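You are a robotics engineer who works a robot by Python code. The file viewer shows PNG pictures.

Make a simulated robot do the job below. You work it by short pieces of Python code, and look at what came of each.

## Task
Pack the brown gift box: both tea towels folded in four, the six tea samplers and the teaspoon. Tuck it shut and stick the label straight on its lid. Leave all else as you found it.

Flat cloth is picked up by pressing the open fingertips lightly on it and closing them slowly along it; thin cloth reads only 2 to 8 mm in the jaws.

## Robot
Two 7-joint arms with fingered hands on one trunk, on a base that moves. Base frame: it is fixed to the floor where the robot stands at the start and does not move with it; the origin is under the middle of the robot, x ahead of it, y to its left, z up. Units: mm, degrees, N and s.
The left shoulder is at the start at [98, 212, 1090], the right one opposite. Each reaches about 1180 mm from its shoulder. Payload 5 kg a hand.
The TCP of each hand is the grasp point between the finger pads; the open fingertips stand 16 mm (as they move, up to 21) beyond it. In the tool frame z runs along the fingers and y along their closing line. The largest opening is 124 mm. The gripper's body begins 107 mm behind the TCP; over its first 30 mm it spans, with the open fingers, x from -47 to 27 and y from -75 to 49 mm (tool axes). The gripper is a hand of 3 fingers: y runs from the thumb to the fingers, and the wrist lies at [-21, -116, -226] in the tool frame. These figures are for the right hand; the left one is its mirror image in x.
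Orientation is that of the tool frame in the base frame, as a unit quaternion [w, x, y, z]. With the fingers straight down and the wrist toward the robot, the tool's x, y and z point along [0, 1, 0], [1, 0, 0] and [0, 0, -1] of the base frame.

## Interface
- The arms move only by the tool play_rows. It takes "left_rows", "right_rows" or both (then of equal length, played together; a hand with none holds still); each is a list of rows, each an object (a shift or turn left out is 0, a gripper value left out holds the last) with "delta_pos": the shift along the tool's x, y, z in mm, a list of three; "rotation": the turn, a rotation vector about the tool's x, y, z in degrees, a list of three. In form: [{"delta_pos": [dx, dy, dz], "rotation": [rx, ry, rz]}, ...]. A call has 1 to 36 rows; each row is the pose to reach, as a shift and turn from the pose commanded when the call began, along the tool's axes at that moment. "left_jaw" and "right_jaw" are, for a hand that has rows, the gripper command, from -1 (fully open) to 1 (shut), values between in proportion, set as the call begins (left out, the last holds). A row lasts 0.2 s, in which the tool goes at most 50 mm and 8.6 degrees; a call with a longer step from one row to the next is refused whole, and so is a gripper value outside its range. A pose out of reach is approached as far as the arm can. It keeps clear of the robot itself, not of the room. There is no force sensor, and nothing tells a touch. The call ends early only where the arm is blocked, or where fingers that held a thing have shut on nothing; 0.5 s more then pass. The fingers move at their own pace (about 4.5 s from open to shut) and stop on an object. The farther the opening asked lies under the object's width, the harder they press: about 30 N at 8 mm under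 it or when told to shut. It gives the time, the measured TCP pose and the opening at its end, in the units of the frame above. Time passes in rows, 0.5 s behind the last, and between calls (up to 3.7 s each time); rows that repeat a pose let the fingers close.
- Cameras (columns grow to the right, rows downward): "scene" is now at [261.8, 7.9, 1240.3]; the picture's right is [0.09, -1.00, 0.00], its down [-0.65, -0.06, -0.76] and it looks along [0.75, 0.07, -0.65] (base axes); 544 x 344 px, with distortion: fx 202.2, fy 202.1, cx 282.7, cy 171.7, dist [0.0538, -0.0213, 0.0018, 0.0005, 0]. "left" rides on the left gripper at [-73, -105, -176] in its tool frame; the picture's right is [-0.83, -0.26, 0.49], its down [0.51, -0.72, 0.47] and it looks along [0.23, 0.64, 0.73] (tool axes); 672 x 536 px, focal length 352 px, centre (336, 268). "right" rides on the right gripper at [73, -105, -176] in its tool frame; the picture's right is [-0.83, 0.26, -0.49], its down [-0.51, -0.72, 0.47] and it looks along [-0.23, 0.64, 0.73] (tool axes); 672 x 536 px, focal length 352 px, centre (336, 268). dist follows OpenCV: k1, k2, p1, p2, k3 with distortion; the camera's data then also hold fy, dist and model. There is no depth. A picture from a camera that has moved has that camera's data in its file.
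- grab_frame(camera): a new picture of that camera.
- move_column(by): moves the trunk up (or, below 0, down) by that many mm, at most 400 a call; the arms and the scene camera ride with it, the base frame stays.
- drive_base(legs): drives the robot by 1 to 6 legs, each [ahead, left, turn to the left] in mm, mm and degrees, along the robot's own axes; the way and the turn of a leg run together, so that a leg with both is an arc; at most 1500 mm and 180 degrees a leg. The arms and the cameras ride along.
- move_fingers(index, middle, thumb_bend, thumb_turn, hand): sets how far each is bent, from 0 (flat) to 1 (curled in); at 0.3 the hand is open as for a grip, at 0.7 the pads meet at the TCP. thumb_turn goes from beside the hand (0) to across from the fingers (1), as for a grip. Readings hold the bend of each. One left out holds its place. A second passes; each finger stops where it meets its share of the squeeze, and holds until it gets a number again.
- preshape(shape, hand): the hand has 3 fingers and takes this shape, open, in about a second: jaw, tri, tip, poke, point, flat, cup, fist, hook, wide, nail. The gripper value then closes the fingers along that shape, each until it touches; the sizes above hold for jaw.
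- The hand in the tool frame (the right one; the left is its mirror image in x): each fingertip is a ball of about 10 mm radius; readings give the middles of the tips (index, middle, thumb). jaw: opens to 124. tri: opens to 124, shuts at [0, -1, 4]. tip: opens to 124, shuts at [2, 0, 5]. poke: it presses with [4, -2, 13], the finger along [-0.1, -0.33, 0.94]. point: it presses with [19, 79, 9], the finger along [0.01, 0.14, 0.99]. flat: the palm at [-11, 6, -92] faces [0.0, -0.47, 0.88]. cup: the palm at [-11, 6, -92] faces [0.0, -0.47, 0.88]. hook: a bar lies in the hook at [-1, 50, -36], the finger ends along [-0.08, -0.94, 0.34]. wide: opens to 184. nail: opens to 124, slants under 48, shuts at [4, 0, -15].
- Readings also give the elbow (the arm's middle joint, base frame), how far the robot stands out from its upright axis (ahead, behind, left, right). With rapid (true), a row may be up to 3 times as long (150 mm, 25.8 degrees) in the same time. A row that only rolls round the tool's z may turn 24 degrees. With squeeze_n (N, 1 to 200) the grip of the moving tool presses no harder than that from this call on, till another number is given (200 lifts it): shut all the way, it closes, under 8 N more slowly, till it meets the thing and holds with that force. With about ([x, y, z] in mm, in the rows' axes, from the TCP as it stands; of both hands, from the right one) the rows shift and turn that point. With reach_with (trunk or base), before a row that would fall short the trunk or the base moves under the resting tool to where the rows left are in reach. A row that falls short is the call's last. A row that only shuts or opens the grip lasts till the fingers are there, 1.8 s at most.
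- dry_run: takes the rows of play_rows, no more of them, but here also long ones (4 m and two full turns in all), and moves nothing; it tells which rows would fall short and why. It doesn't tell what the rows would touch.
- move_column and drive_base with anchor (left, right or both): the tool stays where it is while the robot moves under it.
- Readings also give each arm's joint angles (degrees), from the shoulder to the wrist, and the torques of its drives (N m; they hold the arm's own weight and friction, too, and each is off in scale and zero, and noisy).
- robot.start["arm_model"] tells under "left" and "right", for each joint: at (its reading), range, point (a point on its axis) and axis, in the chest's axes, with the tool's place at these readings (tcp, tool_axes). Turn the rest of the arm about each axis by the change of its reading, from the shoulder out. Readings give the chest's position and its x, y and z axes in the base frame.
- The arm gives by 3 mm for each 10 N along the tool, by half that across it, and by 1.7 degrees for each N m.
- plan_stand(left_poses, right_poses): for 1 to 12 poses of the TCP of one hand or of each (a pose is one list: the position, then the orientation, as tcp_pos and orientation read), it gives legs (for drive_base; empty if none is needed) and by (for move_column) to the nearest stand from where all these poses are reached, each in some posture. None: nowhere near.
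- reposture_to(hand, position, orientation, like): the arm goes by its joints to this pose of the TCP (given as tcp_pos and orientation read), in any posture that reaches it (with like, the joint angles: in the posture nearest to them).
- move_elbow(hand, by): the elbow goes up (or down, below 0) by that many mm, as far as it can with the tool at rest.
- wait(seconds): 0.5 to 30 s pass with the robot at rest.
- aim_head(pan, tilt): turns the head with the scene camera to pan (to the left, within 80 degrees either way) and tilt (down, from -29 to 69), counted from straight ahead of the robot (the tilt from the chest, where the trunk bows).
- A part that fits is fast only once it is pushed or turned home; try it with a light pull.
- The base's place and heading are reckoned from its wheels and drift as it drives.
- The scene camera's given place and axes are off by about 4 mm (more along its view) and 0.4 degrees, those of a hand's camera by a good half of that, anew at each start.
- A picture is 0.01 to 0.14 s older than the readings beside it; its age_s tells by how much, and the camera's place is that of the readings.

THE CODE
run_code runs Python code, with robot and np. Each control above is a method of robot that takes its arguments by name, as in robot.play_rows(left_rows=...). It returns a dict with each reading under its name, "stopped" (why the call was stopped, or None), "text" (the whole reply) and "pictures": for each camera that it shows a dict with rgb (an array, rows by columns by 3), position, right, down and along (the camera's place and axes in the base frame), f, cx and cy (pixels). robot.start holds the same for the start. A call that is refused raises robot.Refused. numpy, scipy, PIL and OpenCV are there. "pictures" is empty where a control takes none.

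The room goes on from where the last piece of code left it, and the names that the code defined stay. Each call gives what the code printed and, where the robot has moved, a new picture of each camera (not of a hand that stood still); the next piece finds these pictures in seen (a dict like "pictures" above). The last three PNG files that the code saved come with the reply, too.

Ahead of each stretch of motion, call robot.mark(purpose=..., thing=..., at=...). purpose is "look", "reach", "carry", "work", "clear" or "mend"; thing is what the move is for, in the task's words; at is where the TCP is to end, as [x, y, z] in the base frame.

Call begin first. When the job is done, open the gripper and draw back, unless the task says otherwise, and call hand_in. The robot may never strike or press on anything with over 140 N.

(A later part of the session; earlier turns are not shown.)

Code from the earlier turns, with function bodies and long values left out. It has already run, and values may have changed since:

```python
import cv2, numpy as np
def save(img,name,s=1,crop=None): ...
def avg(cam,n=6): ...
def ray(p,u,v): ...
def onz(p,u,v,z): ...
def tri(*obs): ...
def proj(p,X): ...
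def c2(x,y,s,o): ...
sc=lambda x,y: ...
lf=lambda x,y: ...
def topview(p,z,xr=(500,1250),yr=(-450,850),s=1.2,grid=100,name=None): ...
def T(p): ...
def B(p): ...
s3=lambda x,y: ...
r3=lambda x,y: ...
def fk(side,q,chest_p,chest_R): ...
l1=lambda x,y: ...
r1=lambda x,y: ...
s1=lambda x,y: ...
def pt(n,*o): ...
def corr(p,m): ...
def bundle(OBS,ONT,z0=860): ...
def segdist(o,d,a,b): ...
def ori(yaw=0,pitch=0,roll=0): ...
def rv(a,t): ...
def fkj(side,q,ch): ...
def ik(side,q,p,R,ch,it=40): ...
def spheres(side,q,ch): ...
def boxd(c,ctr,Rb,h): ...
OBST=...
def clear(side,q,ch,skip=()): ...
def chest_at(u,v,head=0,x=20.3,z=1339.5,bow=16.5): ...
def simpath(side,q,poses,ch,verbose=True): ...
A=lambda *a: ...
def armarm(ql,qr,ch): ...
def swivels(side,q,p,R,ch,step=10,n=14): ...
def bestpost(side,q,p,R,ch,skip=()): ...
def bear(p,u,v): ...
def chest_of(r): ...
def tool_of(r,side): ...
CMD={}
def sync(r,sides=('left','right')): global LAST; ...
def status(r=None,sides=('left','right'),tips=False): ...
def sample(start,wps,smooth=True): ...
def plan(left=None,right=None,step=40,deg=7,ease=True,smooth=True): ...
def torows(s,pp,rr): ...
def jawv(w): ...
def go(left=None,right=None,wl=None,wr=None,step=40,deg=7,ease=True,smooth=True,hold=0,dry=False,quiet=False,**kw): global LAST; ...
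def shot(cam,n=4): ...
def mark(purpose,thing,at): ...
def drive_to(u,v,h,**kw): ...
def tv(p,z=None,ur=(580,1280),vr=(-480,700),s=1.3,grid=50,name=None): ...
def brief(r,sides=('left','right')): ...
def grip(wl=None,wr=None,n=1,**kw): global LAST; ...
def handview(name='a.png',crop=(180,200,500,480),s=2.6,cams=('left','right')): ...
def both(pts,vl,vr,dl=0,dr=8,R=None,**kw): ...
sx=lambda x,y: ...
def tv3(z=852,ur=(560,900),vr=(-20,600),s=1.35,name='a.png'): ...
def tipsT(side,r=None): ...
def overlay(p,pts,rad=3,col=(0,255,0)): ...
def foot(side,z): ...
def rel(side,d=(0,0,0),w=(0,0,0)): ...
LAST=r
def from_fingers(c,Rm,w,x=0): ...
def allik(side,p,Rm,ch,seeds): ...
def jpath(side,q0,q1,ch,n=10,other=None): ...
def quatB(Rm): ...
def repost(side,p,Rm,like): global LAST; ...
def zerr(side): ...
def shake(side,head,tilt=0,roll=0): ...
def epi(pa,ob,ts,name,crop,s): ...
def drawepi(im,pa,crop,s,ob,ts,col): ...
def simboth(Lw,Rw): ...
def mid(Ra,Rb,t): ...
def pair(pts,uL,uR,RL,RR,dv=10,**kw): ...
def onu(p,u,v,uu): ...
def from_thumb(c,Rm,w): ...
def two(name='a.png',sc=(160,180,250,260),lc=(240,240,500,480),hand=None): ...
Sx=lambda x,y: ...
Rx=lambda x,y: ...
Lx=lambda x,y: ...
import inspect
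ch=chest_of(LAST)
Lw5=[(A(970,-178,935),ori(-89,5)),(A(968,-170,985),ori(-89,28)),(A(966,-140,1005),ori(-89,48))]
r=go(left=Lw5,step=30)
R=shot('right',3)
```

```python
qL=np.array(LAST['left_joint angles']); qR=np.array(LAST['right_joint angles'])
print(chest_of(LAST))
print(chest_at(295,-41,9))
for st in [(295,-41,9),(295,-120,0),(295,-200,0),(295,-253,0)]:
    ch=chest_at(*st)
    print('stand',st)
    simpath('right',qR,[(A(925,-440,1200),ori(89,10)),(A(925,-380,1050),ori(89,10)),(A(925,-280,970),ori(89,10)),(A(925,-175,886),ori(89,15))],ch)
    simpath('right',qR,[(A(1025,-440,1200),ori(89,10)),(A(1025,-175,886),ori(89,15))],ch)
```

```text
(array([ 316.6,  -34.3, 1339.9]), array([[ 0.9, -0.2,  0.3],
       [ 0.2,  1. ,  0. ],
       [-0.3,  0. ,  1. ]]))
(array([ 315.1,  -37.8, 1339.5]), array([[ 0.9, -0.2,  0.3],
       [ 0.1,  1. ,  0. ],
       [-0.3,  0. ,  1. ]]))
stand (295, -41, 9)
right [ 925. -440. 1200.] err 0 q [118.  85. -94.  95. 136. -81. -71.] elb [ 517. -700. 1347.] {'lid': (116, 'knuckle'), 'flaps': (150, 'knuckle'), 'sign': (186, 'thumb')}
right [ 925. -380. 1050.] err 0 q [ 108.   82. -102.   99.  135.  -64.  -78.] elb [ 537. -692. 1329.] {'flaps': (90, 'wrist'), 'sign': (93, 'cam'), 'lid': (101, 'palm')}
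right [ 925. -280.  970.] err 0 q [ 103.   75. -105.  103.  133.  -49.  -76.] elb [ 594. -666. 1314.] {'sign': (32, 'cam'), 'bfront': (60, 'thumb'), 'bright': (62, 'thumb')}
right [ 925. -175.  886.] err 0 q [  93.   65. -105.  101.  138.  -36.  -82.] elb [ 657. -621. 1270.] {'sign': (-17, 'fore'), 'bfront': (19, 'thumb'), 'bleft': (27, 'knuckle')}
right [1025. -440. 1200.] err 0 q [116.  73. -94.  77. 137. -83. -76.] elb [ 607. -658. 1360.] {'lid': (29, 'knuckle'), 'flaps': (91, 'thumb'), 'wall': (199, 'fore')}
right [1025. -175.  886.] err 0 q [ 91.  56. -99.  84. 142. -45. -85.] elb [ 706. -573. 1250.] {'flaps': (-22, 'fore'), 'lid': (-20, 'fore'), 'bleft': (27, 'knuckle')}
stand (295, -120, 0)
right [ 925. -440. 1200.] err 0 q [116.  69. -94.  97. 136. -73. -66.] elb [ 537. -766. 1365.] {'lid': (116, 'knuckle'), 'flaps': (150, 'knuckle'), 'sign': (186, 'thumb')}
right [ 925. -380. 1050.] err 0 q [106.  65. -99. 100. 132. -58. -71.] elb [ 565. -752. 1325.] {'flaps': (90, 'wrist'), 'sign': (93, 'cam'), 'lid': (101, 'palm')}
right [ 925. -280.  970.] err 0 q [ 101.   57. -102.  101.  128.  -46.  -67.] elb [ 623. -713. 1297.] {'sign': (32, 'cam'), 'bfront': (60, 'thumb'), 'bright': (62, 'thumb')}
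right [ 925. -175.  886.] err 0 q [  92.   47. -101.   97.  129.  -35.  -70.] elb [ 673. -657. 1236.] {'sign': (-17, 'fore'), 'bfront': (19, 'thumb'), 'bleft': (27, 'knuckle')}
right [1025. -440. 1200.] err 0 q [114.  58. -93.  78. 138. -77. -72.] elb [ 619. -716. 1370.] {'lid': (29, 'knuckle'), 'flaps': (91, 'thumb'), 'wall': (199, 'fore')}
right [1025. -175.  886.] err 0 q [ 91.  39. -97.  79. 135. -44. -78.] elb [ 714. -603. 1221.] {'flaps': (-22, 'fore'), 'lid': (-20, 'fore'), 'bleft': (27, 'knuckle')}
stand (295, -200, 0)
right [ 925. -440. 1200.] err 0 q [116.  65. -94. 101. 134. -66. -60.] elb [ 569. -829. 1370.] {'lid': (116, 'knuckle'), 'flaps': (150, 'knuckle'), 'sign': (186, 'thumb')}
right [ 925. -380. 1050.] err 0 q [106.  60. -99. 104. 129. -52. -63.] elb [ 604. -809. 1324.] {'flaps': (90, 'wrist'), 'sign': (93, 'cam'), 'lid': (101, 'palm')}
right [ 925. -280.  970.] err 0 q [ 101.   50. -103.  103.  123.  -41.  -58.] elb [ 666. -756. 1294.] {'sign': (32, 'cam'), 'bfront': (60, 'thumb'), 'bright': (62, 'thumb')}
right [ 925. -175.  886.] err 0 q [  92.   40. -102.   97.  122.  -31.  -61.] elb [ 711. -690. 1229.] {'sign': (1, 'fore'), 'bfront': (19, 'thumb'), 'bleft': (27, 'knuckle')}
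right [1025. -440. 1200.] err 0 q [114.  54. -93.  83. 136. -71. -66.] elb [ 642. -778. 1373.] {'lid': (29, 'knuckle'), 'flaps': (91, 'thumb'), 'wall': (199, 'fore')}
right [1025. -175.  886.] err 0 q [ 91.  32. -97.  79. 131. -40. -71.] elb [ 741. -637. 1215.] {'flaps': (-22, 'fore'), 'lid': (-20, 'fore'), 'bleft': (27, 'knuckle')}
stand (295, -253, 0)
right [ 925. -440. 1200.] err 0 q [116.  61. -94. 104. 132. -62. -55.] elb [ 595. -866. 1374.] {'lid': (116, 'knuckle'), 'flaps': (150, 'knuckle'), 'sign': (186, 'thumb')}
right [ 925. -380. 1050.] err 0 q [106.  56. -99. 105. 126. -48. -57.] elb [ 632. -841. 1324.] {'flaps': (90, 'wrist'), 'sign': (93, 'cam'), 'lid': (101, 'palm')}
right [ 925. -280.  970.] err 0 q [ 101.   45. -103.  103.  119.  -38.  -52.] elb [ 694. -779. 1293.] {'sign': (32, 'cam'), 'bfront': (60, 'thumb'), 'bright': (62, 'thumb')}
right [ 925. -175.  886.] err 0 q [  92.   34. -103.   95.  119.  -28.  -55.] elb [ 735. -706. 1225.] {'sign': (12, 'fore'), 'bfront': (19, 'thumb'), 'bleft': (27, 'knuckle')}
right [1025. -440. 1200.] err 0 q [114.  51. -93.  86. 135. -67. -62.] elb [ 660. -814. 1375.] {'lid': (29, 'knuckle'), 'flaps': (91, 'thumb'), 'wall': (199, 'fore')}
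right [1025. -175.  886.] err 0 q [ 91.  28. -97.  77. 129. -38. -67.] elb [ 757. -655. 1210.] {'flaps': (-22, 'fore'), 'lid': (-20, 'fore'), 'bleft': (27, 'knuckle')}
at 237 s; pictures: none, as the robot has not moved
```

```python
ch=chest_of(LAST)
print('exit and edge, present stand')
for v0,yaw,pit in [(250,0,-25),(330,0,-25),(330,0,0),(400,0,-20)]:
    print(v0,yaw,pit)
    q=simpath('left',qL,[(A(950,-120,1130),ori(-85,25)),(A(850,100,1150),ori(-55,5)),(A(680,v0-30,1130),ori(-20,pit/2)),(A(560,v0,1100),ori(yaw,pit)),(A(575,v0,890),ori(yaw,pit)),(A(800,v0,880),ori(yaw,pit))],ch)
print('final in box')
simpath('left',qL,[(A(970,-110,1005),ori(-89,0)),(A(970,-240,960),ori(-89,5)),(A(970,-335,886),ori(-89,10))],ch)
```

```text
exit and edge, present stand
250 0 -25
left [ 950. -120. 1130.] err 0 q [ 95.  28. -80.  98. 116. -42. -41.] elb [ 695.  440. 1251.] {'lid': (85, 'knuckle'), 'flaps': (93, 'knuckle'), 'sign': (142, 'thumb')}
left [ 850.  100. 1150.] err 0 q [115.  55. -96. 125.  89. -46.   8.] elb [ 543.  590. 1376.] {'fence': (50, 'elbow'), 'sign': (165, 'knuckle'), 'flaps': (203, 'knuckle')}
left [ 680.  220. 1130.] err 28 q [ 127.   70. -105.  141.   85.  -70.   43.] elb [ 417.  640. 1394.] {'fence': (0, 'elbow'), 'sign': (249, 'knuckle'), 'table': (326, 'knuckle')}
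left [ 560.  250. 1100.] err 84 q [ 128.   76. -110.  141.   94.  -82.   55.] elb [ 371.  651. 1377.] {'fence': (-11, 'elbow'), 'table': (277, 'knuckle'), 'sign': (312, 'knuckle')}
left [575. 250. 890.] err 20 q [ 101.   72. -121.  143.   49.  -66.   71.] elb [ 400.  646. 1299.] {'fence': (-6, 'elbow'), 'table': (63, 'knuckle'), 'sign': (255, 'cam')}
left [800. 250. 880.] err 0 q [ 104.   55. -114.  118.   65.  -62.   62.] elb [ 541.  593. 1309.] {'fence': (47, 'elbow'), 'table': (64, 'knuckle'), 'disp': (133, 'knuckle')}
330 0 -25
left [ 950. -120. 1130.] err 0 q [ 95.  28. -80.  98. 116. -42. -41.] elb [ 695.  440. 1251.] {'lid': (85, 'knuckle'), 'flaps': (93, 'knuckle'), 'sign': (142, 'thumb')}
left [ 850.  100. 1150.] err 0 q [115.  55. -96. 125.  89. -46.   8.] elb [ 543.  590. 1376.] {'fence': (50, 'elbow'), 'sign': (165, 'knuckle'), 'flaps': (203, 'knuckle')}
left [ 680.  300. 1130.] err 0 q [ 122.   83. -100.  142.   83.  -71.   32.] elb [ 316.  657. 1354.] {'fence': (-17, 'elbow'), 'sign': (323, 'knuckle'), 'table': (326, 'knuckle')}
left [ 560.  330. 1100.] err 48 q [ 129.   92. -109.  142.   90.  -85.   42.] elb [ 250.  655. 1332.] {'fence': (-15, 'elbow'), 'table': (281, 'knuckle'), 'sign': (397, 'knuckle')}
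left [575. 330. 890.] err 0 q [ 105.   85. -123.  142.   51.  -63.   57.] elb [ 293.  657. 1313.] {'fence': (-17, 'elbow'), 'table': (74, 'knuckle'), 'sign': (327, 'cam')}
left [800. 330. 880.] err 0 q [ 107.   61. -117.  115.   68.  -58.   52.] elb [ 491.  619. 1321.] {'fence': (21, 'elbow'), 'table': (64, 'knuckle'), 'disp': (137, 'knuckle')}
330 0 0
left [ 950. -120. 1130.] err 0 q [ 95.  28. -80.  98. 116. -42. -41.] elb [ 695.  440. 1251.] {'lid': (85, 'knuckle'), 'flaps': (93, 'knuckle'), 'sign': (142, 'thumb')}
left [ 850.  100. 1150.] err 0 q [115.  55. -96. 125.  89. -46.   8.] elb [ 543.  590. 1376.] {'fence': (50, 'elbow'), 'sign': (165, 'knuckle'), 'flaps': (203, 'knuckle')}
left [ 680.  300. 1130.] err 30 q [ 125.   90. -104.  142.   82.  -59.   25.] elb [ 263.  656. 1338.] {'fence': (-16, 'elbow'), 'table': (333, 'knuckle'), 'sign': (343, 'knuckle')}
left [ 560.  330. 1100.] err 112 q [ 128.  109. -108.  142.   86.  -66.   22.] elb [ 120.  618. 1278.] {'fence': (22, 'elbow'), 'table': (296, 'knuckle'), 'disp': (429, 'knuckle')}
left [575. 330. 890.] err 43 q [  78.   95. -110.  142.   11.  -38.   74.] elb [ 211.  649. 1329.] {'fence': (-9, 'elbow'), 'table': (68, 'knuckle'), 'disp': (377, 'knuckle')}
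left [800. 330. 880.] err 0 q [  87.   72. -102.  127.   30.  -50.   69.] elb [ 395.  644. 1269.] {'fence': (-4, 'elbow'), 'table': (83, 'knuckle'), 'disp': (172, 'knuckle')}
400 0 -20
left [ 950. -120. 1130.] err 0 q [ 95.  28. -80.  98. 116. -42. -41.] elb [ 695.  440. 1251.] {'lid': (85, 'knuckle'), 'flaps': (93, 'knuckle'), 'sign': (142, 'thumb')}
left [ 850.  100. 1150.] err 0 q [115.  55. -96. 125.  89. -46.   8.] elb [ 543.  590. 1376.] {'fence': (50, 'elbow'), 'sign': (165, 'knuckle'), 'flaps': (203, 'knuckle')}
left [ 680.  370. 1130.] err 0 q [121.  92. -98. 138.  86. -69.  19.] elb [ 246.  654. 1334.] {'fence': (-14, 'elbow'), 'table': (327, 'knuckle'), 'disp': (385, 'knuckle')}
left [ 560.  400. 1100.] err 27 q [ 125.  104. -103.  142.   86.  -83.   30.] elb [ 153.  633. 1301.] {'fence': (7, 'elbow'), 'table': (288, 'knuckle'), 'disp': (445, 'knuckle')}
left [575. 400. 890.] err 0 q [ 111.   97. -127.  139.   52.  -57.   43.] elb [ 201.  646. 1311.] {'fence': (-6, 'elbow'), 'table': (79, 'knuckle'), 'disp': (379, 'knuckle')}
left [800. 400. 880.] err 0 q [ 112.   68. -124.  114.   66.  -51.   46.] elb [ 439.  637. 1335.] {'fence': (3, 'elbow'), 'table': (69, 'knuckle'), 'disp': (171, 'knuckle')}
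final in box
left [ 970. -110. 1005.] err 0 q [100.  19. -93.  87. 105. -53. -37.] elb [ 739.  368. 1277.] {'flaps': (39, 'wrist'), 'lid': (56, 'palm'), 'bleft': (85, 'knuckle')}
left [ 970. -240.  960.] err 0 q [ 95.   7. -93.  78. 103. -46. -36.] elb [ 762.  271. 1235.] {'flaps': (32, 'fore'), 'lid': (35, 'fore'), 'bleft': (70, 'thumb')}
left [ 970. -335.  886.] err 0 q [ 87.  -4. -93.  65. 103. -41. -43.] elb [ 753.  184. 1172.] {'bright': (17, 'knuckle'), 'flaps': (33, 'fore'), 'lid': (35, 'fore')}
at 237 s; pictures: none, as the robot has not moved
```

```python
for back in (135,180):
  ch=chest_at(295-back*np.cos(np.radians(9)),-41-back*np.sin(np.radians(9)),9)
  for v0,yaw,pit in [(200,0,-25),(280,0,-25),(200,0,0)]:
    print(back,v0,yaw,pit)
    q=simpath('left',qL,[(A(815,-140,1230),ori(-85,15)),(A(740,50,1200),ori(-50,0)),(A(560,v0,1130),ori(yaw,pit)),(A(575,v0,890),ori(yaw,pit)),(A(800,v0,880),ori(yaw,pit))],ch)
```

```text
135 200 0 -25
left [ 815. -140. 1230.] err 0 q [108.  26. -82.  96. 116. -52. -30.] elb [ 580.  397. 1351.] {'sign': (159, 'thumb'), 'lid': (226, 'knuckle'), 'fence': (243, 'elbow')}
left [ 740.   50. 1200.] err 0 q [123.  47. -97. 120.  92. -53.  16.] elb [ 449.  530. 1429.] {'fence': (110, 'elbow'), 'sign': (155, 'knuckle'), 'flaps': (300, 'knuckle')}
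left [ 560.  200. 1130.] err 0 q [ 130.   64. -108.  139.   88.  -79.   65.] elb [ 322.  599. 1419.] {'fence': (41, 'elbow'), 'sign': (280, 'knuckle'), 'table': (314, 'knuckle')}
left [575. 200. 890.] err 0 q [ 108.   58. -121.  131.   58.  -64.   73.] elb [ 382.  582. 1323.] {'fence': (58, 'elbow'), 'table': (74, 'knuckle'), 'sign': (225, 'cam')}
left [800. 200. 880.] err 0 q [ 107.   41. -116.   98.   76.  -57.   54.] elb [ 501.  498. 1322.] {'table': (64, 'knuckle'), 'disp': (133, 'knuckle'), 'fence': (142, 'elbow')}
135 280 0 -25
left [ 815. -140. 1230.] err 0 q [108.  26. -82.  96. 116. -52. -30.] elb [ 580.  397. 1351.] {'sign': (159, 'thumb'), 'lid': (226, 'knuckle'), 'fence': (243, 'elbow')}
left [ 740.   50. 1200.] err 0 q [123.  47. -97. 120.  92. -53.  16.] elb [ 449.  530. 1429.] {'fence': (110, 'elbow'), 'sign': (155, 'knuckle'), 'flaps': (300, 'knuckle')}
left [ 560.  280. 1130.] err 0 q [ 130.   75. -108.  136.   88.  -81.   52.] elb [ 246.  623. 1388.] {'fence': (17, 'elbow'), 'table': (314, 'knuckle'), 'sign': (347, 'knuckle')}
left [575. 280. 890.] err 0 q [ 109.   68. -121.  129.   61.  -61.   60.] elb [ 307.  612. 1325.] {'fence': (28, 'elbow'), 'table': (74, 'knuckle'), 'sign': (286, 'cam')}
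left [800. 280. 880.] err 0 q [ 107.   47. -116.   96.   78.  -56.   45.] elb [ 462.  531. 1322.] {'table': (64, 'knuckle'), 'fence': (109, 'elbow'), 'disp': (133, 'knuckle')}
135 200 0 0
left [ 815. -140. 1230.] err 0 q [108.  26. -82.  96. 116. -52. -30.] elb [ 580.  397. 1351.] {'sign': (159, 'thumb'), 'lid': (226, 'knuckle'), 'fence': (243, 'elbow')}
left [ 740.   50. 1200.] err 0 q [123.  47. -97. 120.  92. -53.  16.] elb [ 449.  530. 1429.] {'fence': (110, 'elbow'), 'sign': (155, 'knuckle'), 'flaps': (300, 'knuckle')}
left [ 560.  200. 1130.] err 73 q [ 135.   69. -114.  141.   73.  -68.   65.] elb [ 285.  611. 1417.] {'fence': (29, 'elbow'), 'sign': (283, 'knuckle'), 'table': (334, 'knuckle')}
left [575. 200. 890.] err 0 q [ 104.   64. -127.  142.   16.  -64.   93.] elb [ 331.  603. 1300.] {'fence': (37, 'elbow'), 'table': (93, 'knuckle'), 'sign': (235, 'knuckle')}
left [800. 200. 880.] err 0 q [ 108.   47. -122.  113.   35.  -49.   85.] elb [ 459.  534. 1323.] {'table': (83, 'knuckle'), 'fence': (106, 'elbow'), 'sign': (152, 'cam')}
180 200 0 -25
left [ 815. -140. 1230.] err 0 q [107.  23. -80.  88. 118. -55. -36.] elb [ 547.  371. 1343.] {'sign': (159, 'thumb'), 'lid': (226, 'knuckle'), 'flaps': (258, 'knuckle')}
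left [ 740.   50. 1200.] err 0 q [121.  45. -97. 113.  95. -53.  11.] elb [ 422.  511. 1422.] {'fence': (129, 'elbow'), 'sign': (155, 'knuckle'), 'flaps': (300, 'knuckle')}
left [ 560.  200. 1130.] err 0 q [ 129.   62. -108.  133.   88.  -78.   61.] elb [ 299.  584. 1422.] {'fence': (56, 'elbow'), 'sign': (280, 'knuckle'), 'table': (314, 'knuckle')}
left [575. 200. 890.] err 0 q [ 108.   56. -119.  125.   62.  -62.   69.] elb [ 355.  566. 1326.] {'fence': (74, 'elbow'), 'table': (74, 'knuckle'), 'sign': (225, 'cam')}
left [800. 200. 880.] err 0 q [ 106.   38. -114.   90.   80.  -57.   48.] elb [ 474.  472. 1316.] {'table': (64, 'knuckle'), 'disp': (133, 'knuckle'), 'sign': (145, 'cam')}
180 280 0 -25
left [ 815. -140. 1230.] err 0 q [107.  23. -80.  88. 118. -55. -36.] elb [ 547.  371. 1343.] {'sign': (159, 'thumb'), 'lid': (226, 'knuckle'), 'flaps': (258, 'knuckle')}
left [ 740.   50. 1200.] err 0 q [121.  45. -97. 113.  95. -53.  11.] elb [ 422.  511. 1422.] {'fence': (129, 'elbow'), 'sign': (155, 'knuckle'), 'flaps': (300, 'knuckle')}
left [ 560.  280. 1130.] err 0 q [ 129.   71. -108.  130.   88.  -80.   50.] elb [ 232.  609. 1396.] {'fence': (31, 'elbow'), 'table': (314, 'knuckle'), 'sign': (347, 'knuckle')}
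left [575. 280. 890.] err 0 q [ 109.   64. -119.  123.   65.  -60.   57.] elb [ 290.  596. 1326.] {'fence': (44, 'elbow'), 'table': (74, 'knuckle'), 'sign': (286, 'cam')}
left [800. 280. 880.] err 0 q [ 106.   43. -114.   88.   82.  -56.   39.] elb [ 441.  505. 1315.] {'table': (64, 'knuckle'), 'disp': (133, 'knuckle'), 'fence': (135, 'elbow')}
180 200 0 0
left [ 815. -140. 1230.] err 0 q [107.  23. -80.  88. 118. -55. -36.] elb [ 547.  371. 1343.] {'sign': (159, 'thumb'), 'lid': (226, 'knuckle'), 'flaps': (258, 'knuckle')}
left [ 740.   50. 1200.] err 0 q [121.  45. -97. 113.  95. -53.  11.] elb [ 422.  511. 1422.] {'fence': (129, 'elbow'), 'sign': (155, 'knuckle'), 'flaps': (300, 'knuckle')}
left [ 560.  200. 1130.] err 34 q [ 130.   68. -110.  141.   66.  -69.   69.] elb [ 248.  604. 1404.] {'fence': (36, 'elbow'), 'sign': (292, 'knuckle'), 'table': (333, 'knuckle')}
left [575. 200. 890.] err 0 q [ 103.   63. -122.  137.   21.  -61.   89.] elb [ 298.  591. 1299.] {'fence': (49, 'elbow'), 'table': (93, 'knuckle'), 'sign': (235, 'knuckle')}
left [800. 200. 880.] err 0 q [ 106.   45. -119.  106.   39.  -47.   79.] elb [ 428.  516. 1315.] {'table': (83, 'knuckle'), 'fence': (124, 'elbow'), 'sign': (152, 'cam')}
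at 237 s; pictures: none, as the robot has not moved
```

```python
mark("mend","red tea towel",(560,190,900))
Lw6=[(A(962,-140,1110),ori(-88,28)),(A(950,-80,1195),ori(-84,14)),(A(930,85,1165),ori(-70,0))]
simpath('left',qL,Lw6,chest_of(LAST))
r=go(left=Lw6)
r=robot.drive_base(legs=[[-135,0,0]]); sync(r); print(status())
qL=np.array(LAST['left_joint angles'])
Lw7=[(A(690,150,1150),ori(-35,-14)),(A(570,190,1115),ori(-6,-25)),(A(555,190,1000),ori(0,-25)),(A(560,190,900),ori(0,-25))]
simpath('left',qL,Lw7,chest_of(LAST))
print(go(left=Lw7,dry=True)['text'])
```

```text
left [ 962. -140. 1110.] err 0 q [ 90.  25. -78.  93. 119. -44. -49.] elb [ 702.  415. 1218.] {'flaps': (70, 'palm'), 'lid': (72, 'palm'), 'sign': (136, 'cam')}
left [ 950.  -80. 1195.] err 0 q [106.  29. -83.  98. 115. -51. -32.] elb [ 699.  447. 1333.] {'lid': (90, 'knuckle'), 'flaps': (129, 'knuckle'), 'sign': (192, 'thumb')}
left [ 930.   85. 1165.] err 0 q [112.  43. -90. 106. 107. -57. -20.] elb [ 620.  535. 1371.] {'fence': (105, 'elbow'), 'flaps': (132, 'knuckle'), 'lid': (186, 'knuckle')}
t 239.7 stopped None base [296.9, 18.2, 20.3] chest [ 316.8  -34.9 1339.8]
left tcp [ 930.4   84.9 1165.1] err [ 0.4 -0.1  0.1] [-0.2 -0.   0.3] w 0.0 elb [ 619.2  535.5 1371.1] q [112.  44. -90. 106. 107. -57. -20.] {'fence': (105, 'elbow'), 'flaps': (131, 'knuckle'), 'lid': (187, 'knuckle')}
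t 241.8 stopped None base [170.5, -25.8, 20.5] chest [ 182.6  -55.7 1339.8]
left tcp [ 796.1   63.8 1164.7] err [0. 0. 0.] [0. 0. 0.] w 0.0 elb [ 485.2  514.6 1371. ] q [112.  43. -90. 106. 107. -57. -20.] {'fence': (126, 'elbow'), 'sign': (128, 'knuckle'), 'flaps': (244, 'knuckle')}
right tcp [ 761.6 -611.  1266.7] err [0. 0. 0.] [0. 0. 0.] w 49.1 elb [ 293.8 -737.4 1330.1] q [123.  96. -88.  89. 130. -84. -59.] {'sign': (239, 'knuckle'), 'flaps': (334, 'knuckle'), 'lid': (348, 'knuckle')}
None
left [ 690.  150. 1150.] err 0 q [ 122.   54. -100.  124.   89.  -66.   28.] elb [ 405.  566. 1413.] {'fence': (74, 'elbow'), 'sign': (182, 'knuckle'), 'flaps': (337, 'knuckle')}
left [ 570.  190. 1115.] err 0 q [ 125.   62. -105.  138.   86.  -79.   61.] elb [ 345.  596. 1405.] {'fence': (44, 'elbow'), 'sign': (257, 'knuckle'), 'table': (299, 'knuckle')}
left [ 555.  190. 1000.] err 0 q [ 115.   62. -112.  139.   69.  -73.   71.] elb [ 355.  598. 1357.] {'fence': (42, 'elbow'), 'table': (184, 'knuckle'), 'sign': (239, 'knuckle')}
left [560. 190. 900.] err 0 q [ 105.   59. -117.  134.   57.  -67.   74.] elb [ 378.  587. 1312.] {'fence': (53, 'elbow'), 'table': (84, 'knuckle'), 'sign': (219, 'knuckle')}
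17 rows: every row is in reach
every row is in reach
left fingertips at the last pose, as now bent (base frame): [[517.0, 293.0, 892.0], [511.0, 310.0, 892.0], [499.0, 296.0, 901.0]]
at 242 s; pictures: scene, right, left
```

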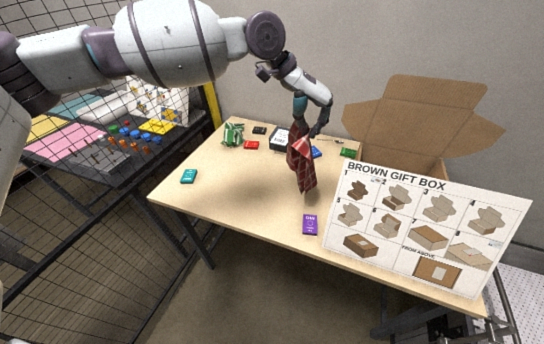

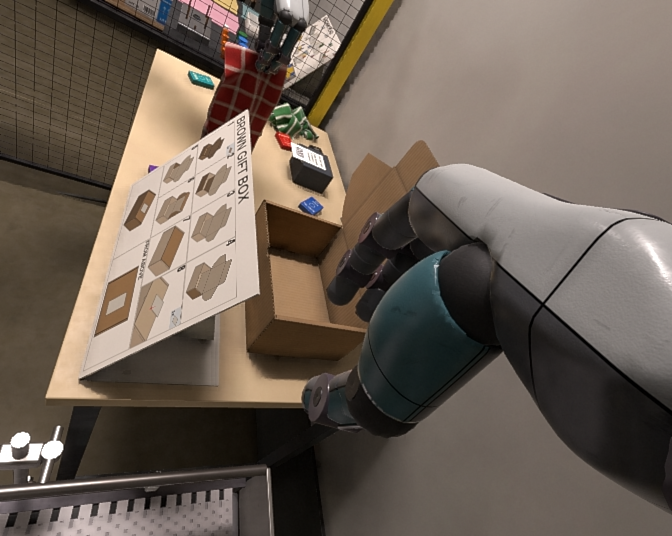

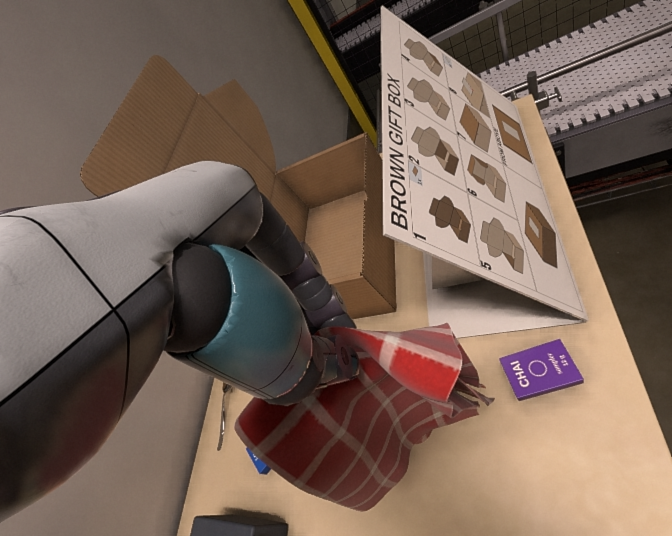

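```python
Lw7=[(A(690,150,1150),ori(-35,-14)),(A(570,190,1115),ori(-6,-25)),(A(555,190,1000),ori(0,-25)),(A(562,190,905),ori(0,-25)),(A(600,190,882),ori(0,-25)),(A(655,190,880),ori(0,-25))]
r=go(left=Lw7,step=36)
brief(r,['left'])
L=shot('left',3); S=shot('scene',3)
save(L['rgb'],'l.png',2,(160,200,672,536))
save(S['rgb'],'s.png',5,(170,150,330,300))
```

```text
t 249.7 stopped None base [170.5, -25.7, 20.5] chest [ 182.6  -55.6 1339.2]
left tcp [655.5 189.9 880.4] err [ 0.5 -0.1  0.4] [-0.   0.1 -0.1] w 0.0 elb [ 429.8  557.5 1307. ] q [ 104.   52. -115.  120.   63.  -63.   68.] {'fence': (83, 'elbow'), 'sign': (169, 'cam'), 'disp': (277, 'knuckle')}
left cmd [655. 190. 880.] err [ 0.5 -0.1  0.4] [-0.   0.1 -0.1] w 0.0 [[-6.0, 6.7, 4.7], [12.0, 4.7, 6.2], [-0.6, -11.9, 4.2]] [29.74, 0.65, 15.25, 2.9, -0.74, -0.12, 0.0]
at 251 s; pictures: scene, left, l.png, s.png
```

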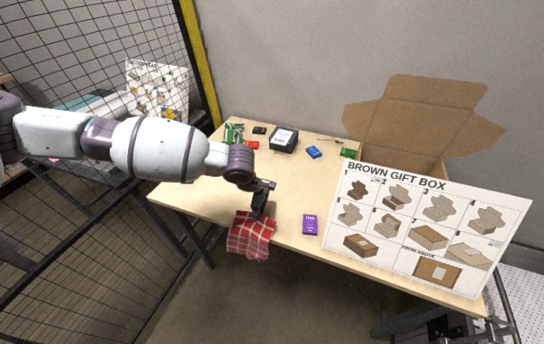

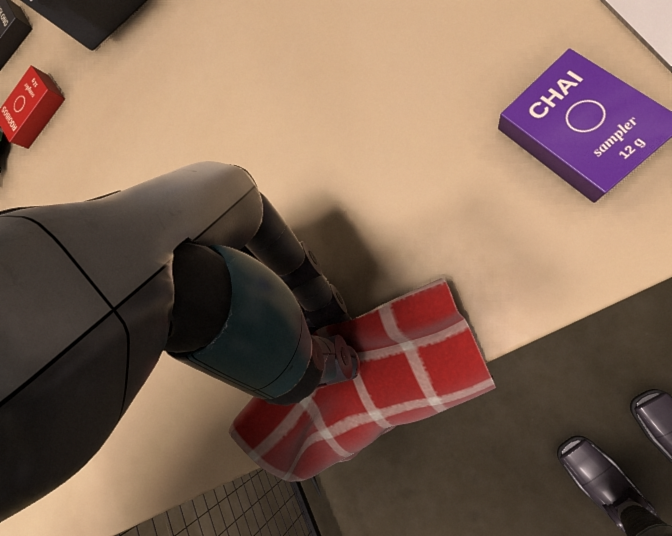

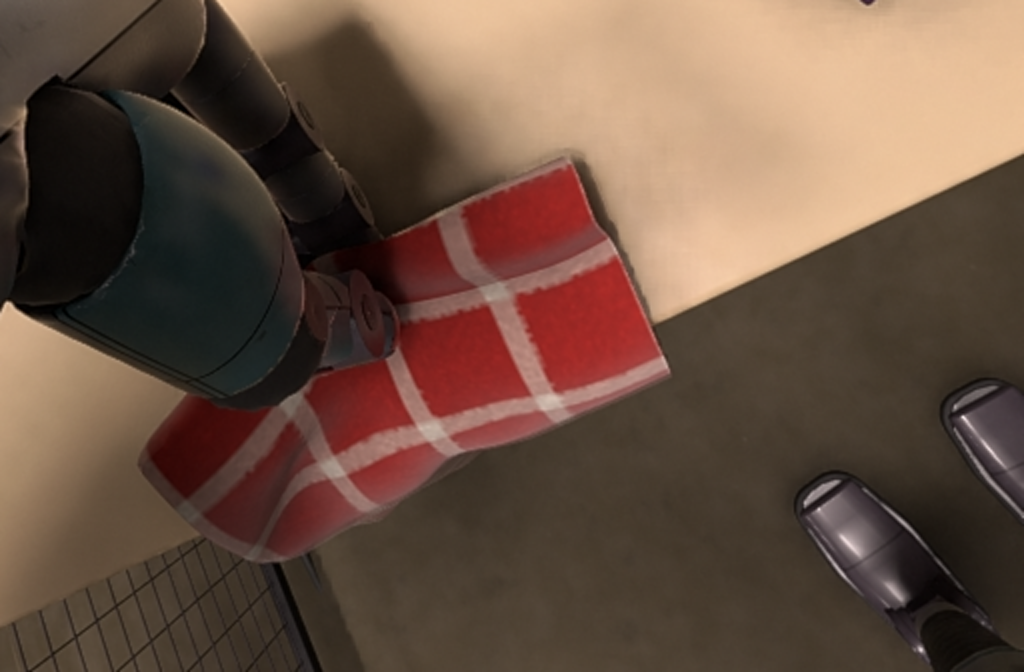

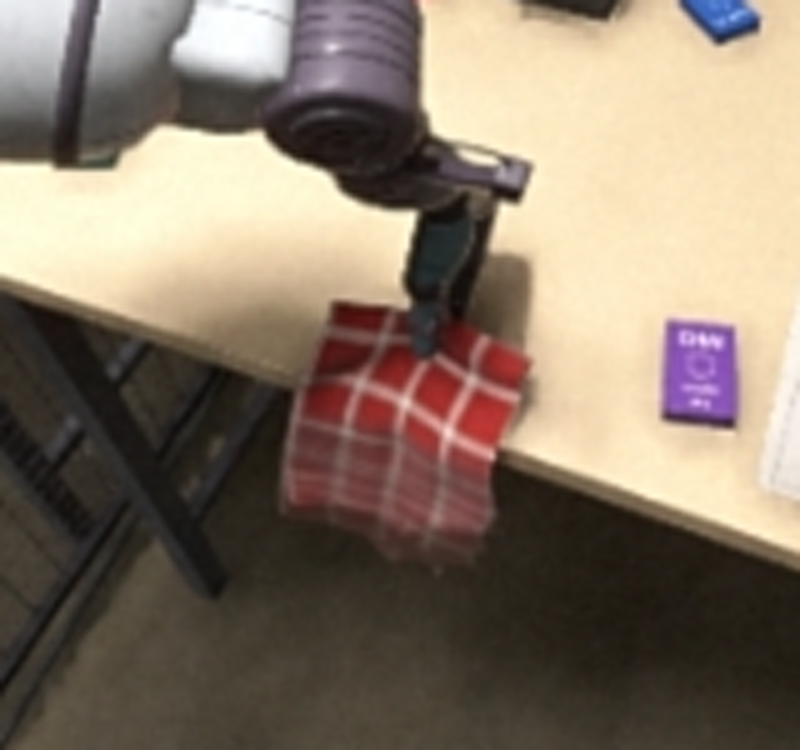

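```python
r=go(left=[(A(772,190,880),ori(0,-25))],step=25)
brief(r,['left'])
L=shot('left',3); S=shot('scene',3)
save(L['rgb'],'l.png',2,(160,200,672,536))
save(S['rgb'],'s.png',5,(190,130,350,280))
tv(L,855,(520,850),(60,320),3,50,'tvl.png')
```

```text
t 254.4 stopped None base [170.5, -25.7, 20.5] chest [ 182.3  -55.6 1339.7]
left tcp [772.3 189.9 880. ] err [ 0.3 -0.1  0. ] [-0.   0.1 -0.1] w 0.0 elb [ 487.1  513.2 1303.8] q [ 104.   43. -112.  103.   72.  -61.   57.] {'fence': (127, 'elbow'), 'sign': (135, 'cam'), 'disp': (161, 'knuckle')}
left cmd [772. 190. 880.] err [ 0.3 -0.1  0. ] [-0.   0.1 -0.1] w 0.0 [[-6.0, 6.7, 4.7], [12.0, 4.7, 6.2], [-0.6, -11.9, 4.2]] [36.38, 1.39, 16.48, 0.74, -0.69, 0.02, -0.05]
at 255 s; pictures: scene, left, l.png, s.png, tvl.png
```

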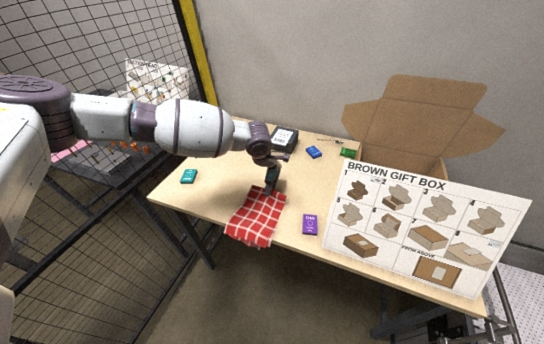

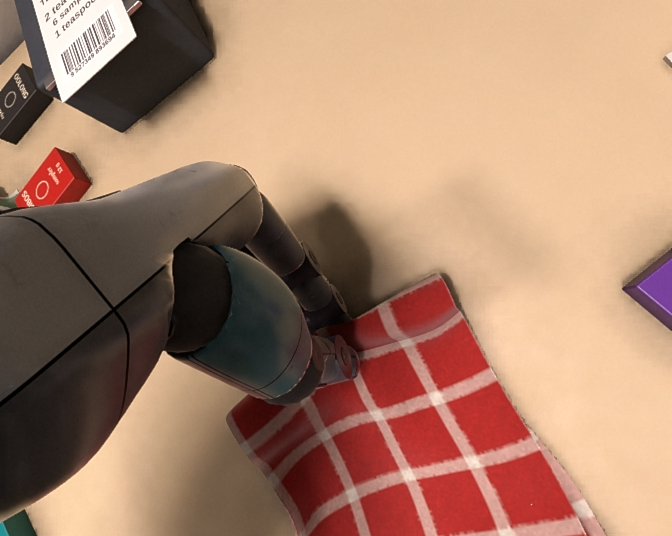

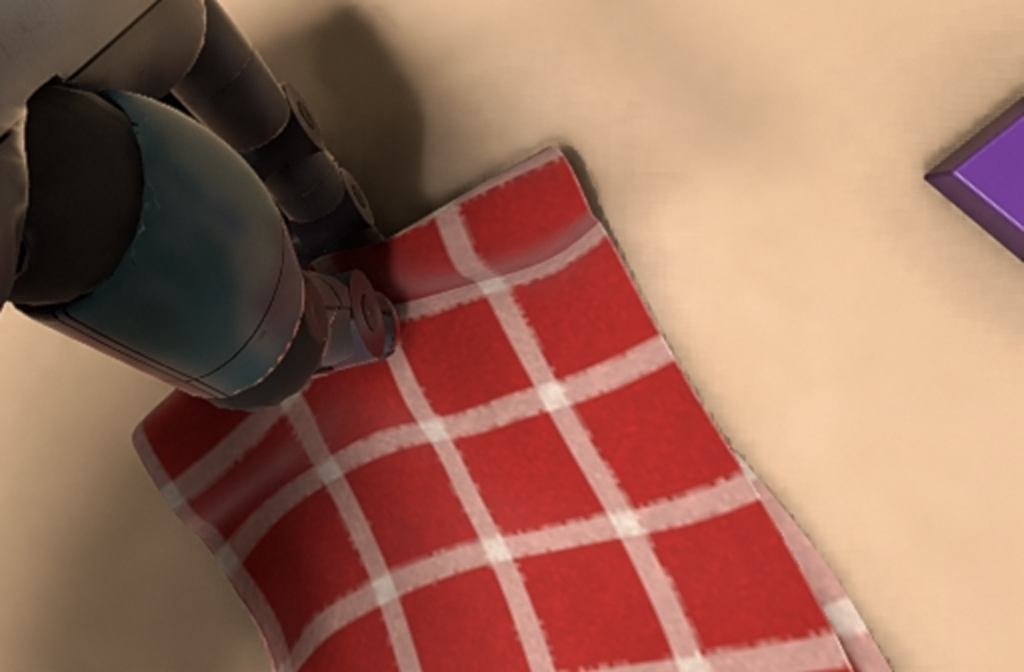

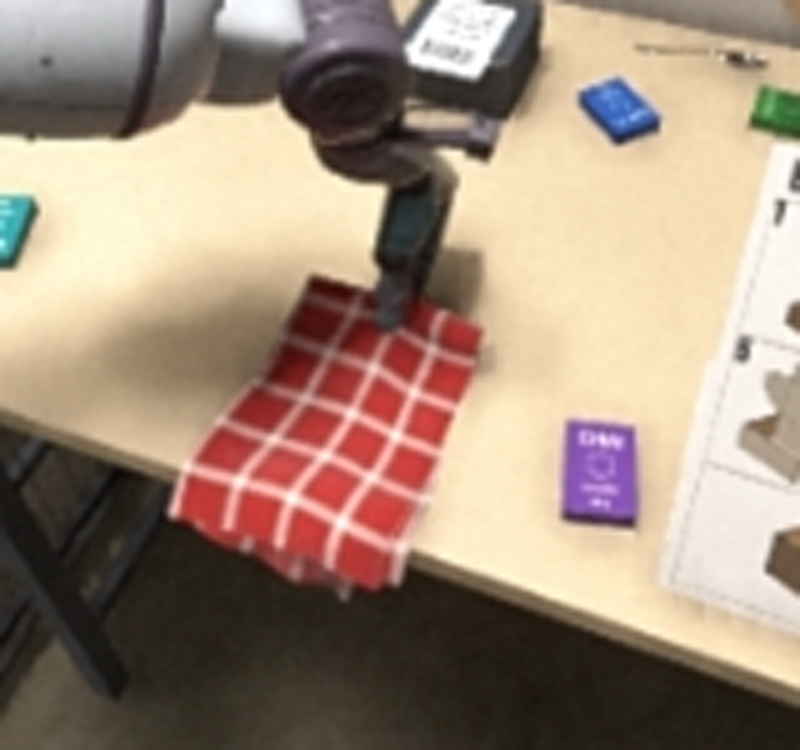

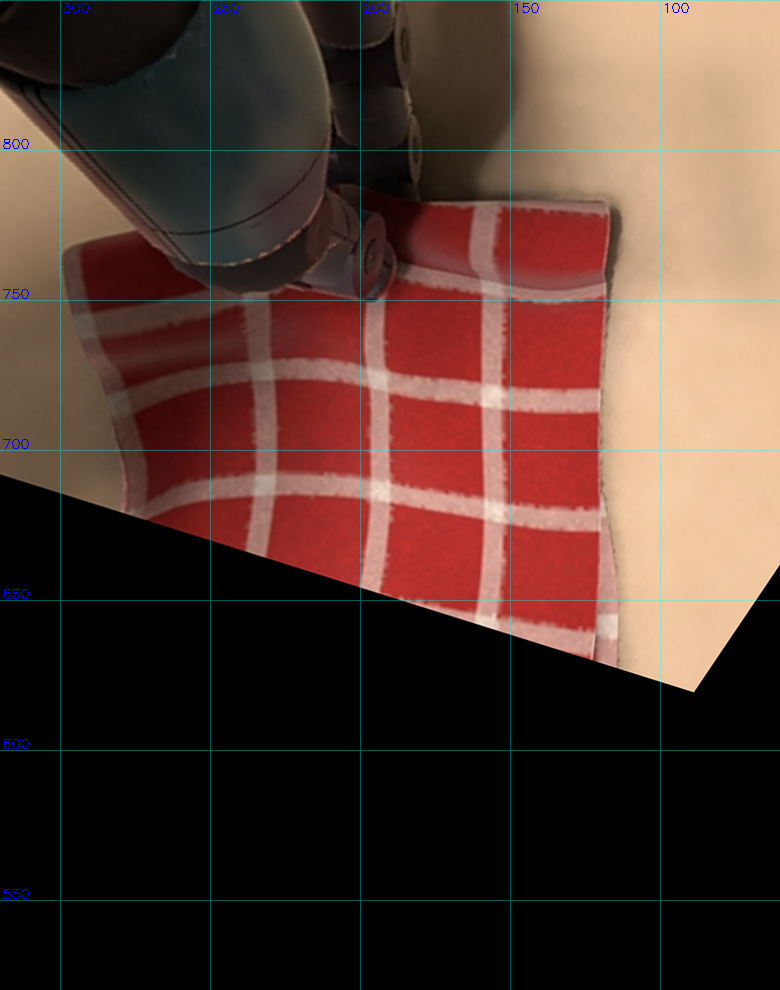

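```python
S=shot('scene',12)
save(S['rgb'],'s.png',12,(215,200,295,260))
tv(S,852,(520,850),(60,340),3,50,'tvs.png')
```

```text
at 255 s; pictures: s.png, tvs.png
```

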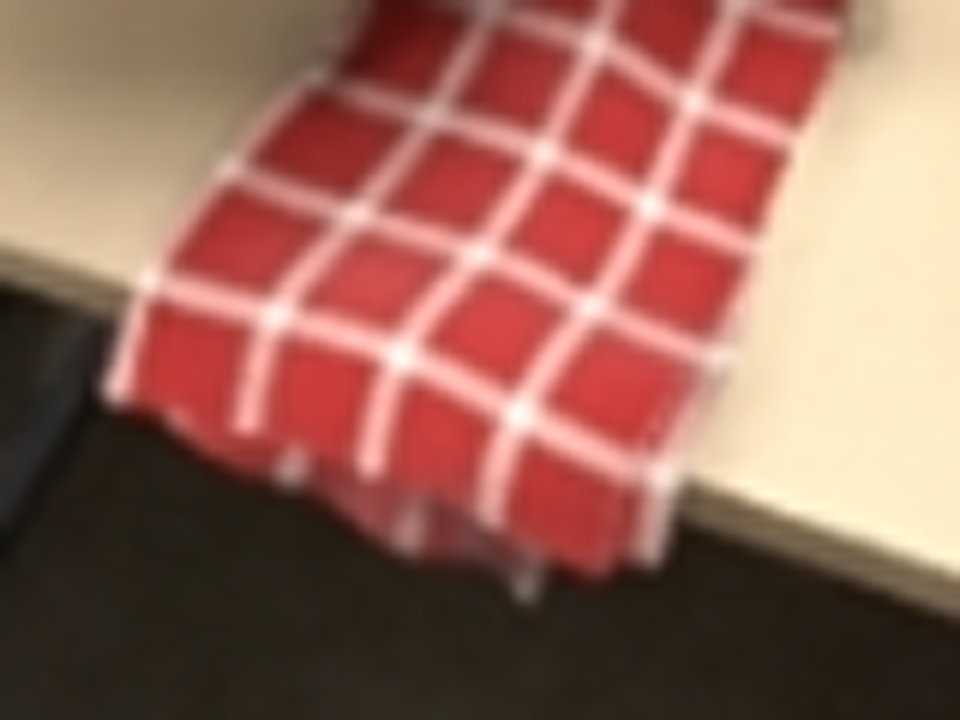

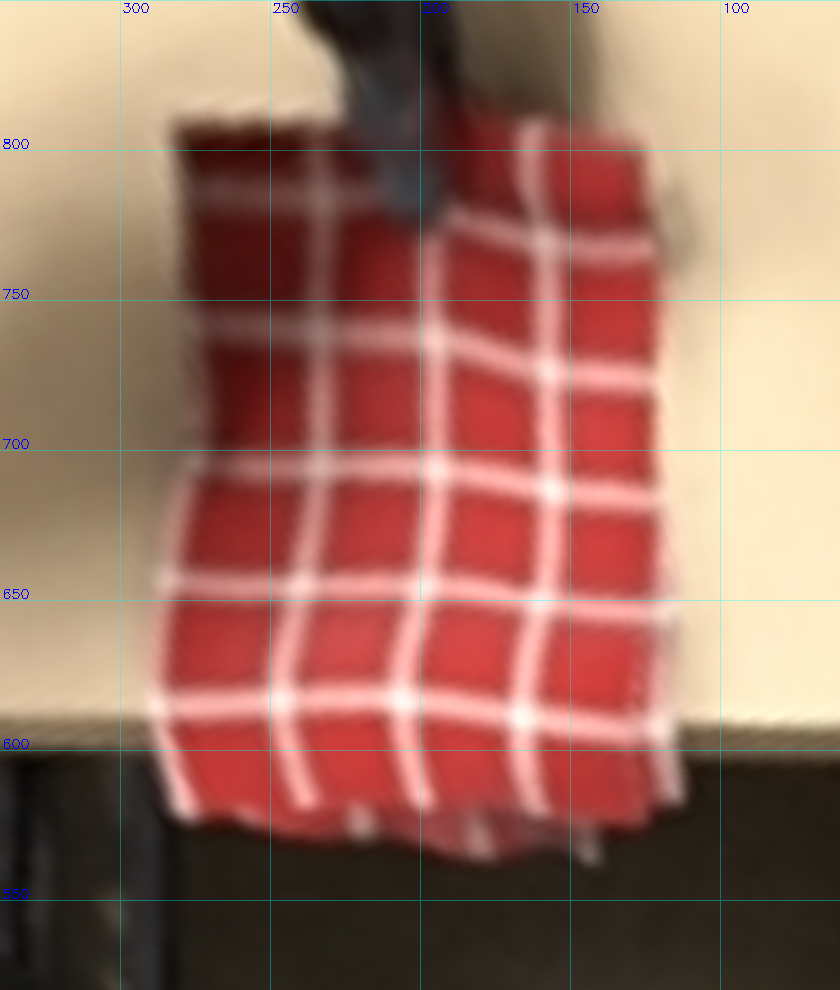

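```python
mark("carry","red tea towel",(905,211,880))
r=robot.drive_base(legs=[[135,0,0]]); sync(r); print(status())
L=shot('left',3); S=shot('scene',8)
save(S['rgb'],'s.png',6,(180,150,330,280))
tv(S,852,(640,970),(80,360),3,50,'tvs.png')
```

```text
t 256.8 stopped None base [302.0, 23.3, 20.9] chest [ 314.8  -34.7 1339.9]
left tcp [903.9 213.2 880.5] err [0. 0. 0.] [0. 0. 0.] w 0.0 elb [ 617.3  535.7 1304.8] q [ 104.   43. -112.  103.   72.  -61.   57.] {'disp': (31, 'knuckle'), 'fence': (104, 'elbow'), 'sign': (182, 'cam')}
right tcp [ 896.3 -587.6 1267. ] err [0. 0. 0.] [0. 0. 0.] w 49.1 elb [ 430.  -716.1 1329.8] q [123.  96. -88.  89. 130. -84. -59.] {'flaps': (228, 'knuckle'), 'lid': (237, 'knuckle'), 'sign': (255, 'knuckle')}
None
at 257 s; pictures: scene, right, left, s.png, tvs.png
```

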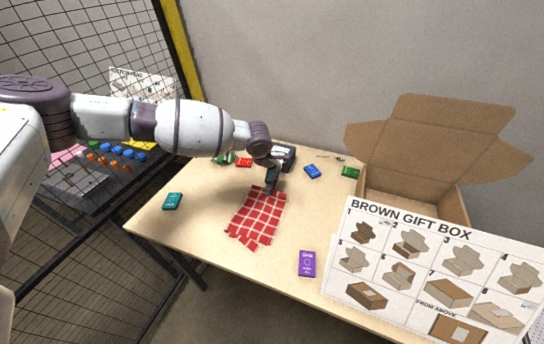

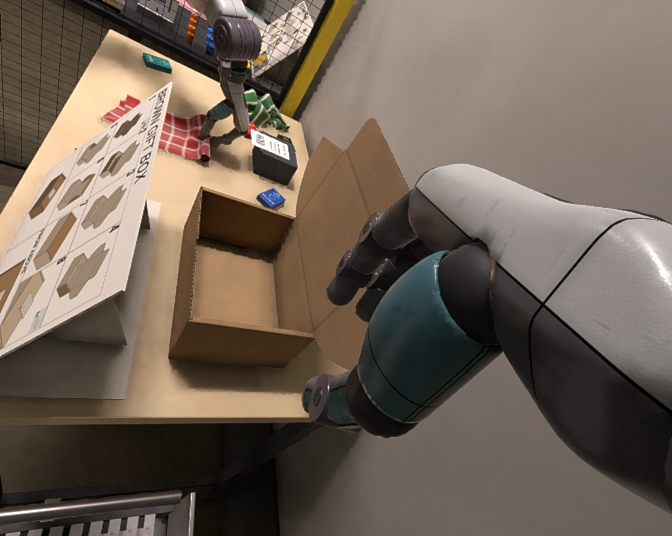

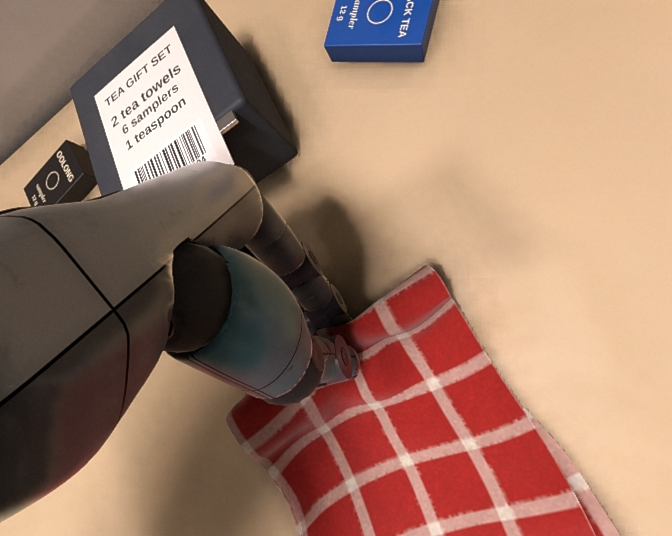

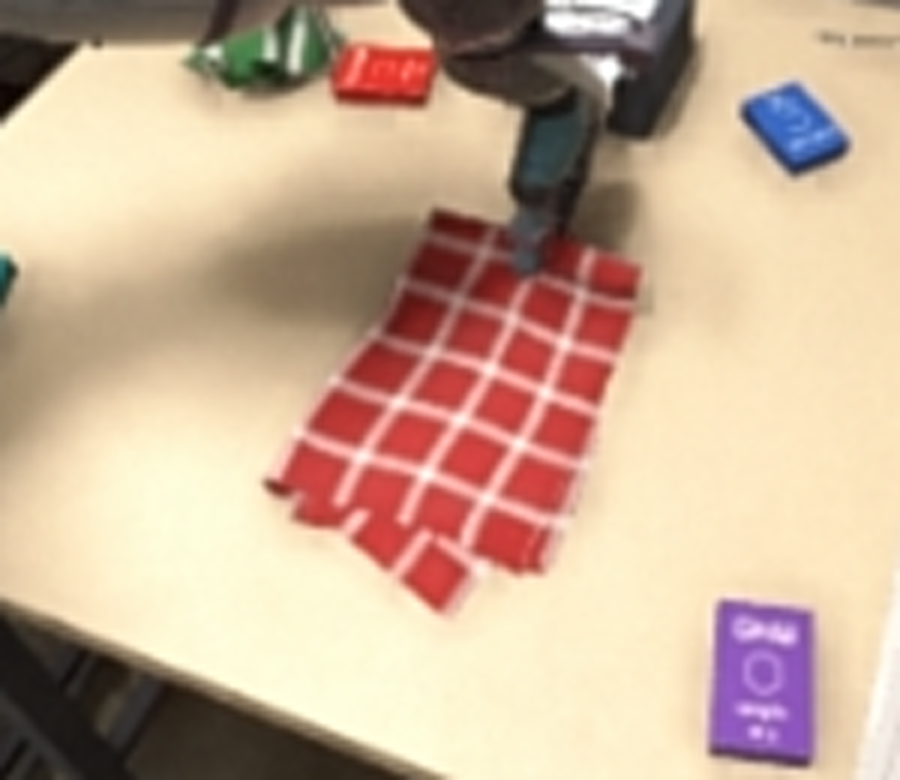

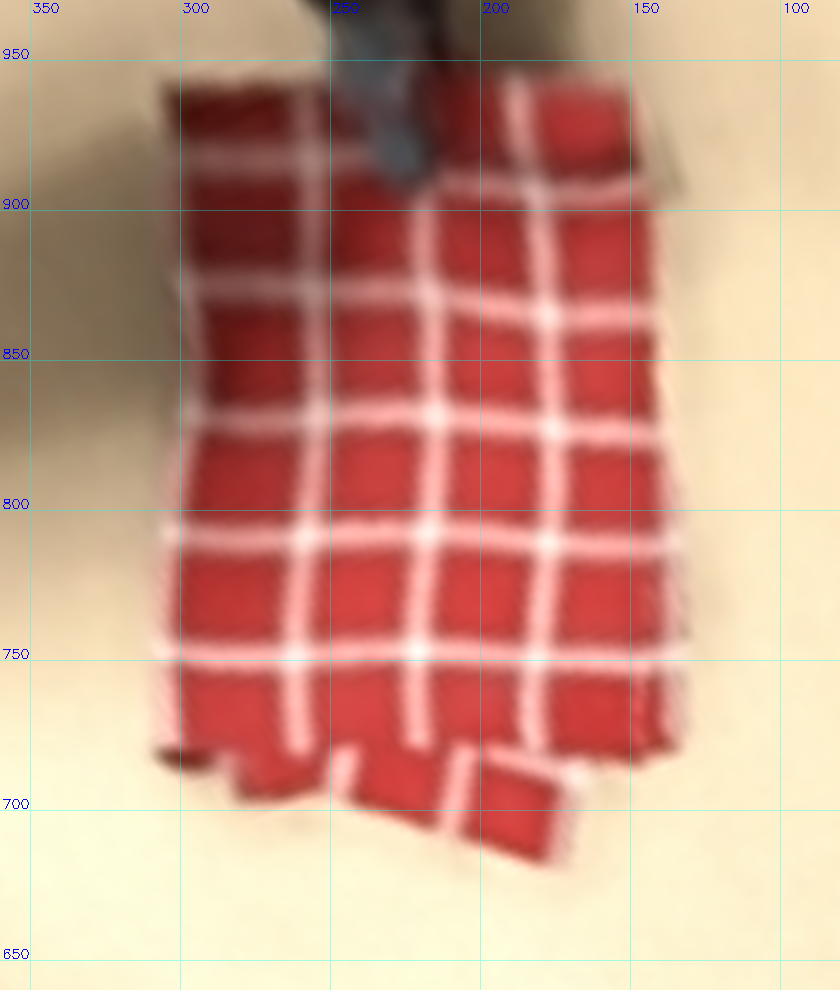

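```python
S=shot('scene',16); R=shot('right',8); L=shot('left',4)
save(S['rgb'],'s.png',14,(215,205,285,260))
save(R['rgb'],'r.png',8,(90,80,230,170))
save(L['rgb'],'l.png',4,(200,380,400,536))
```

```text
at 257 s; pictures: s.png, r.png, l.png
```

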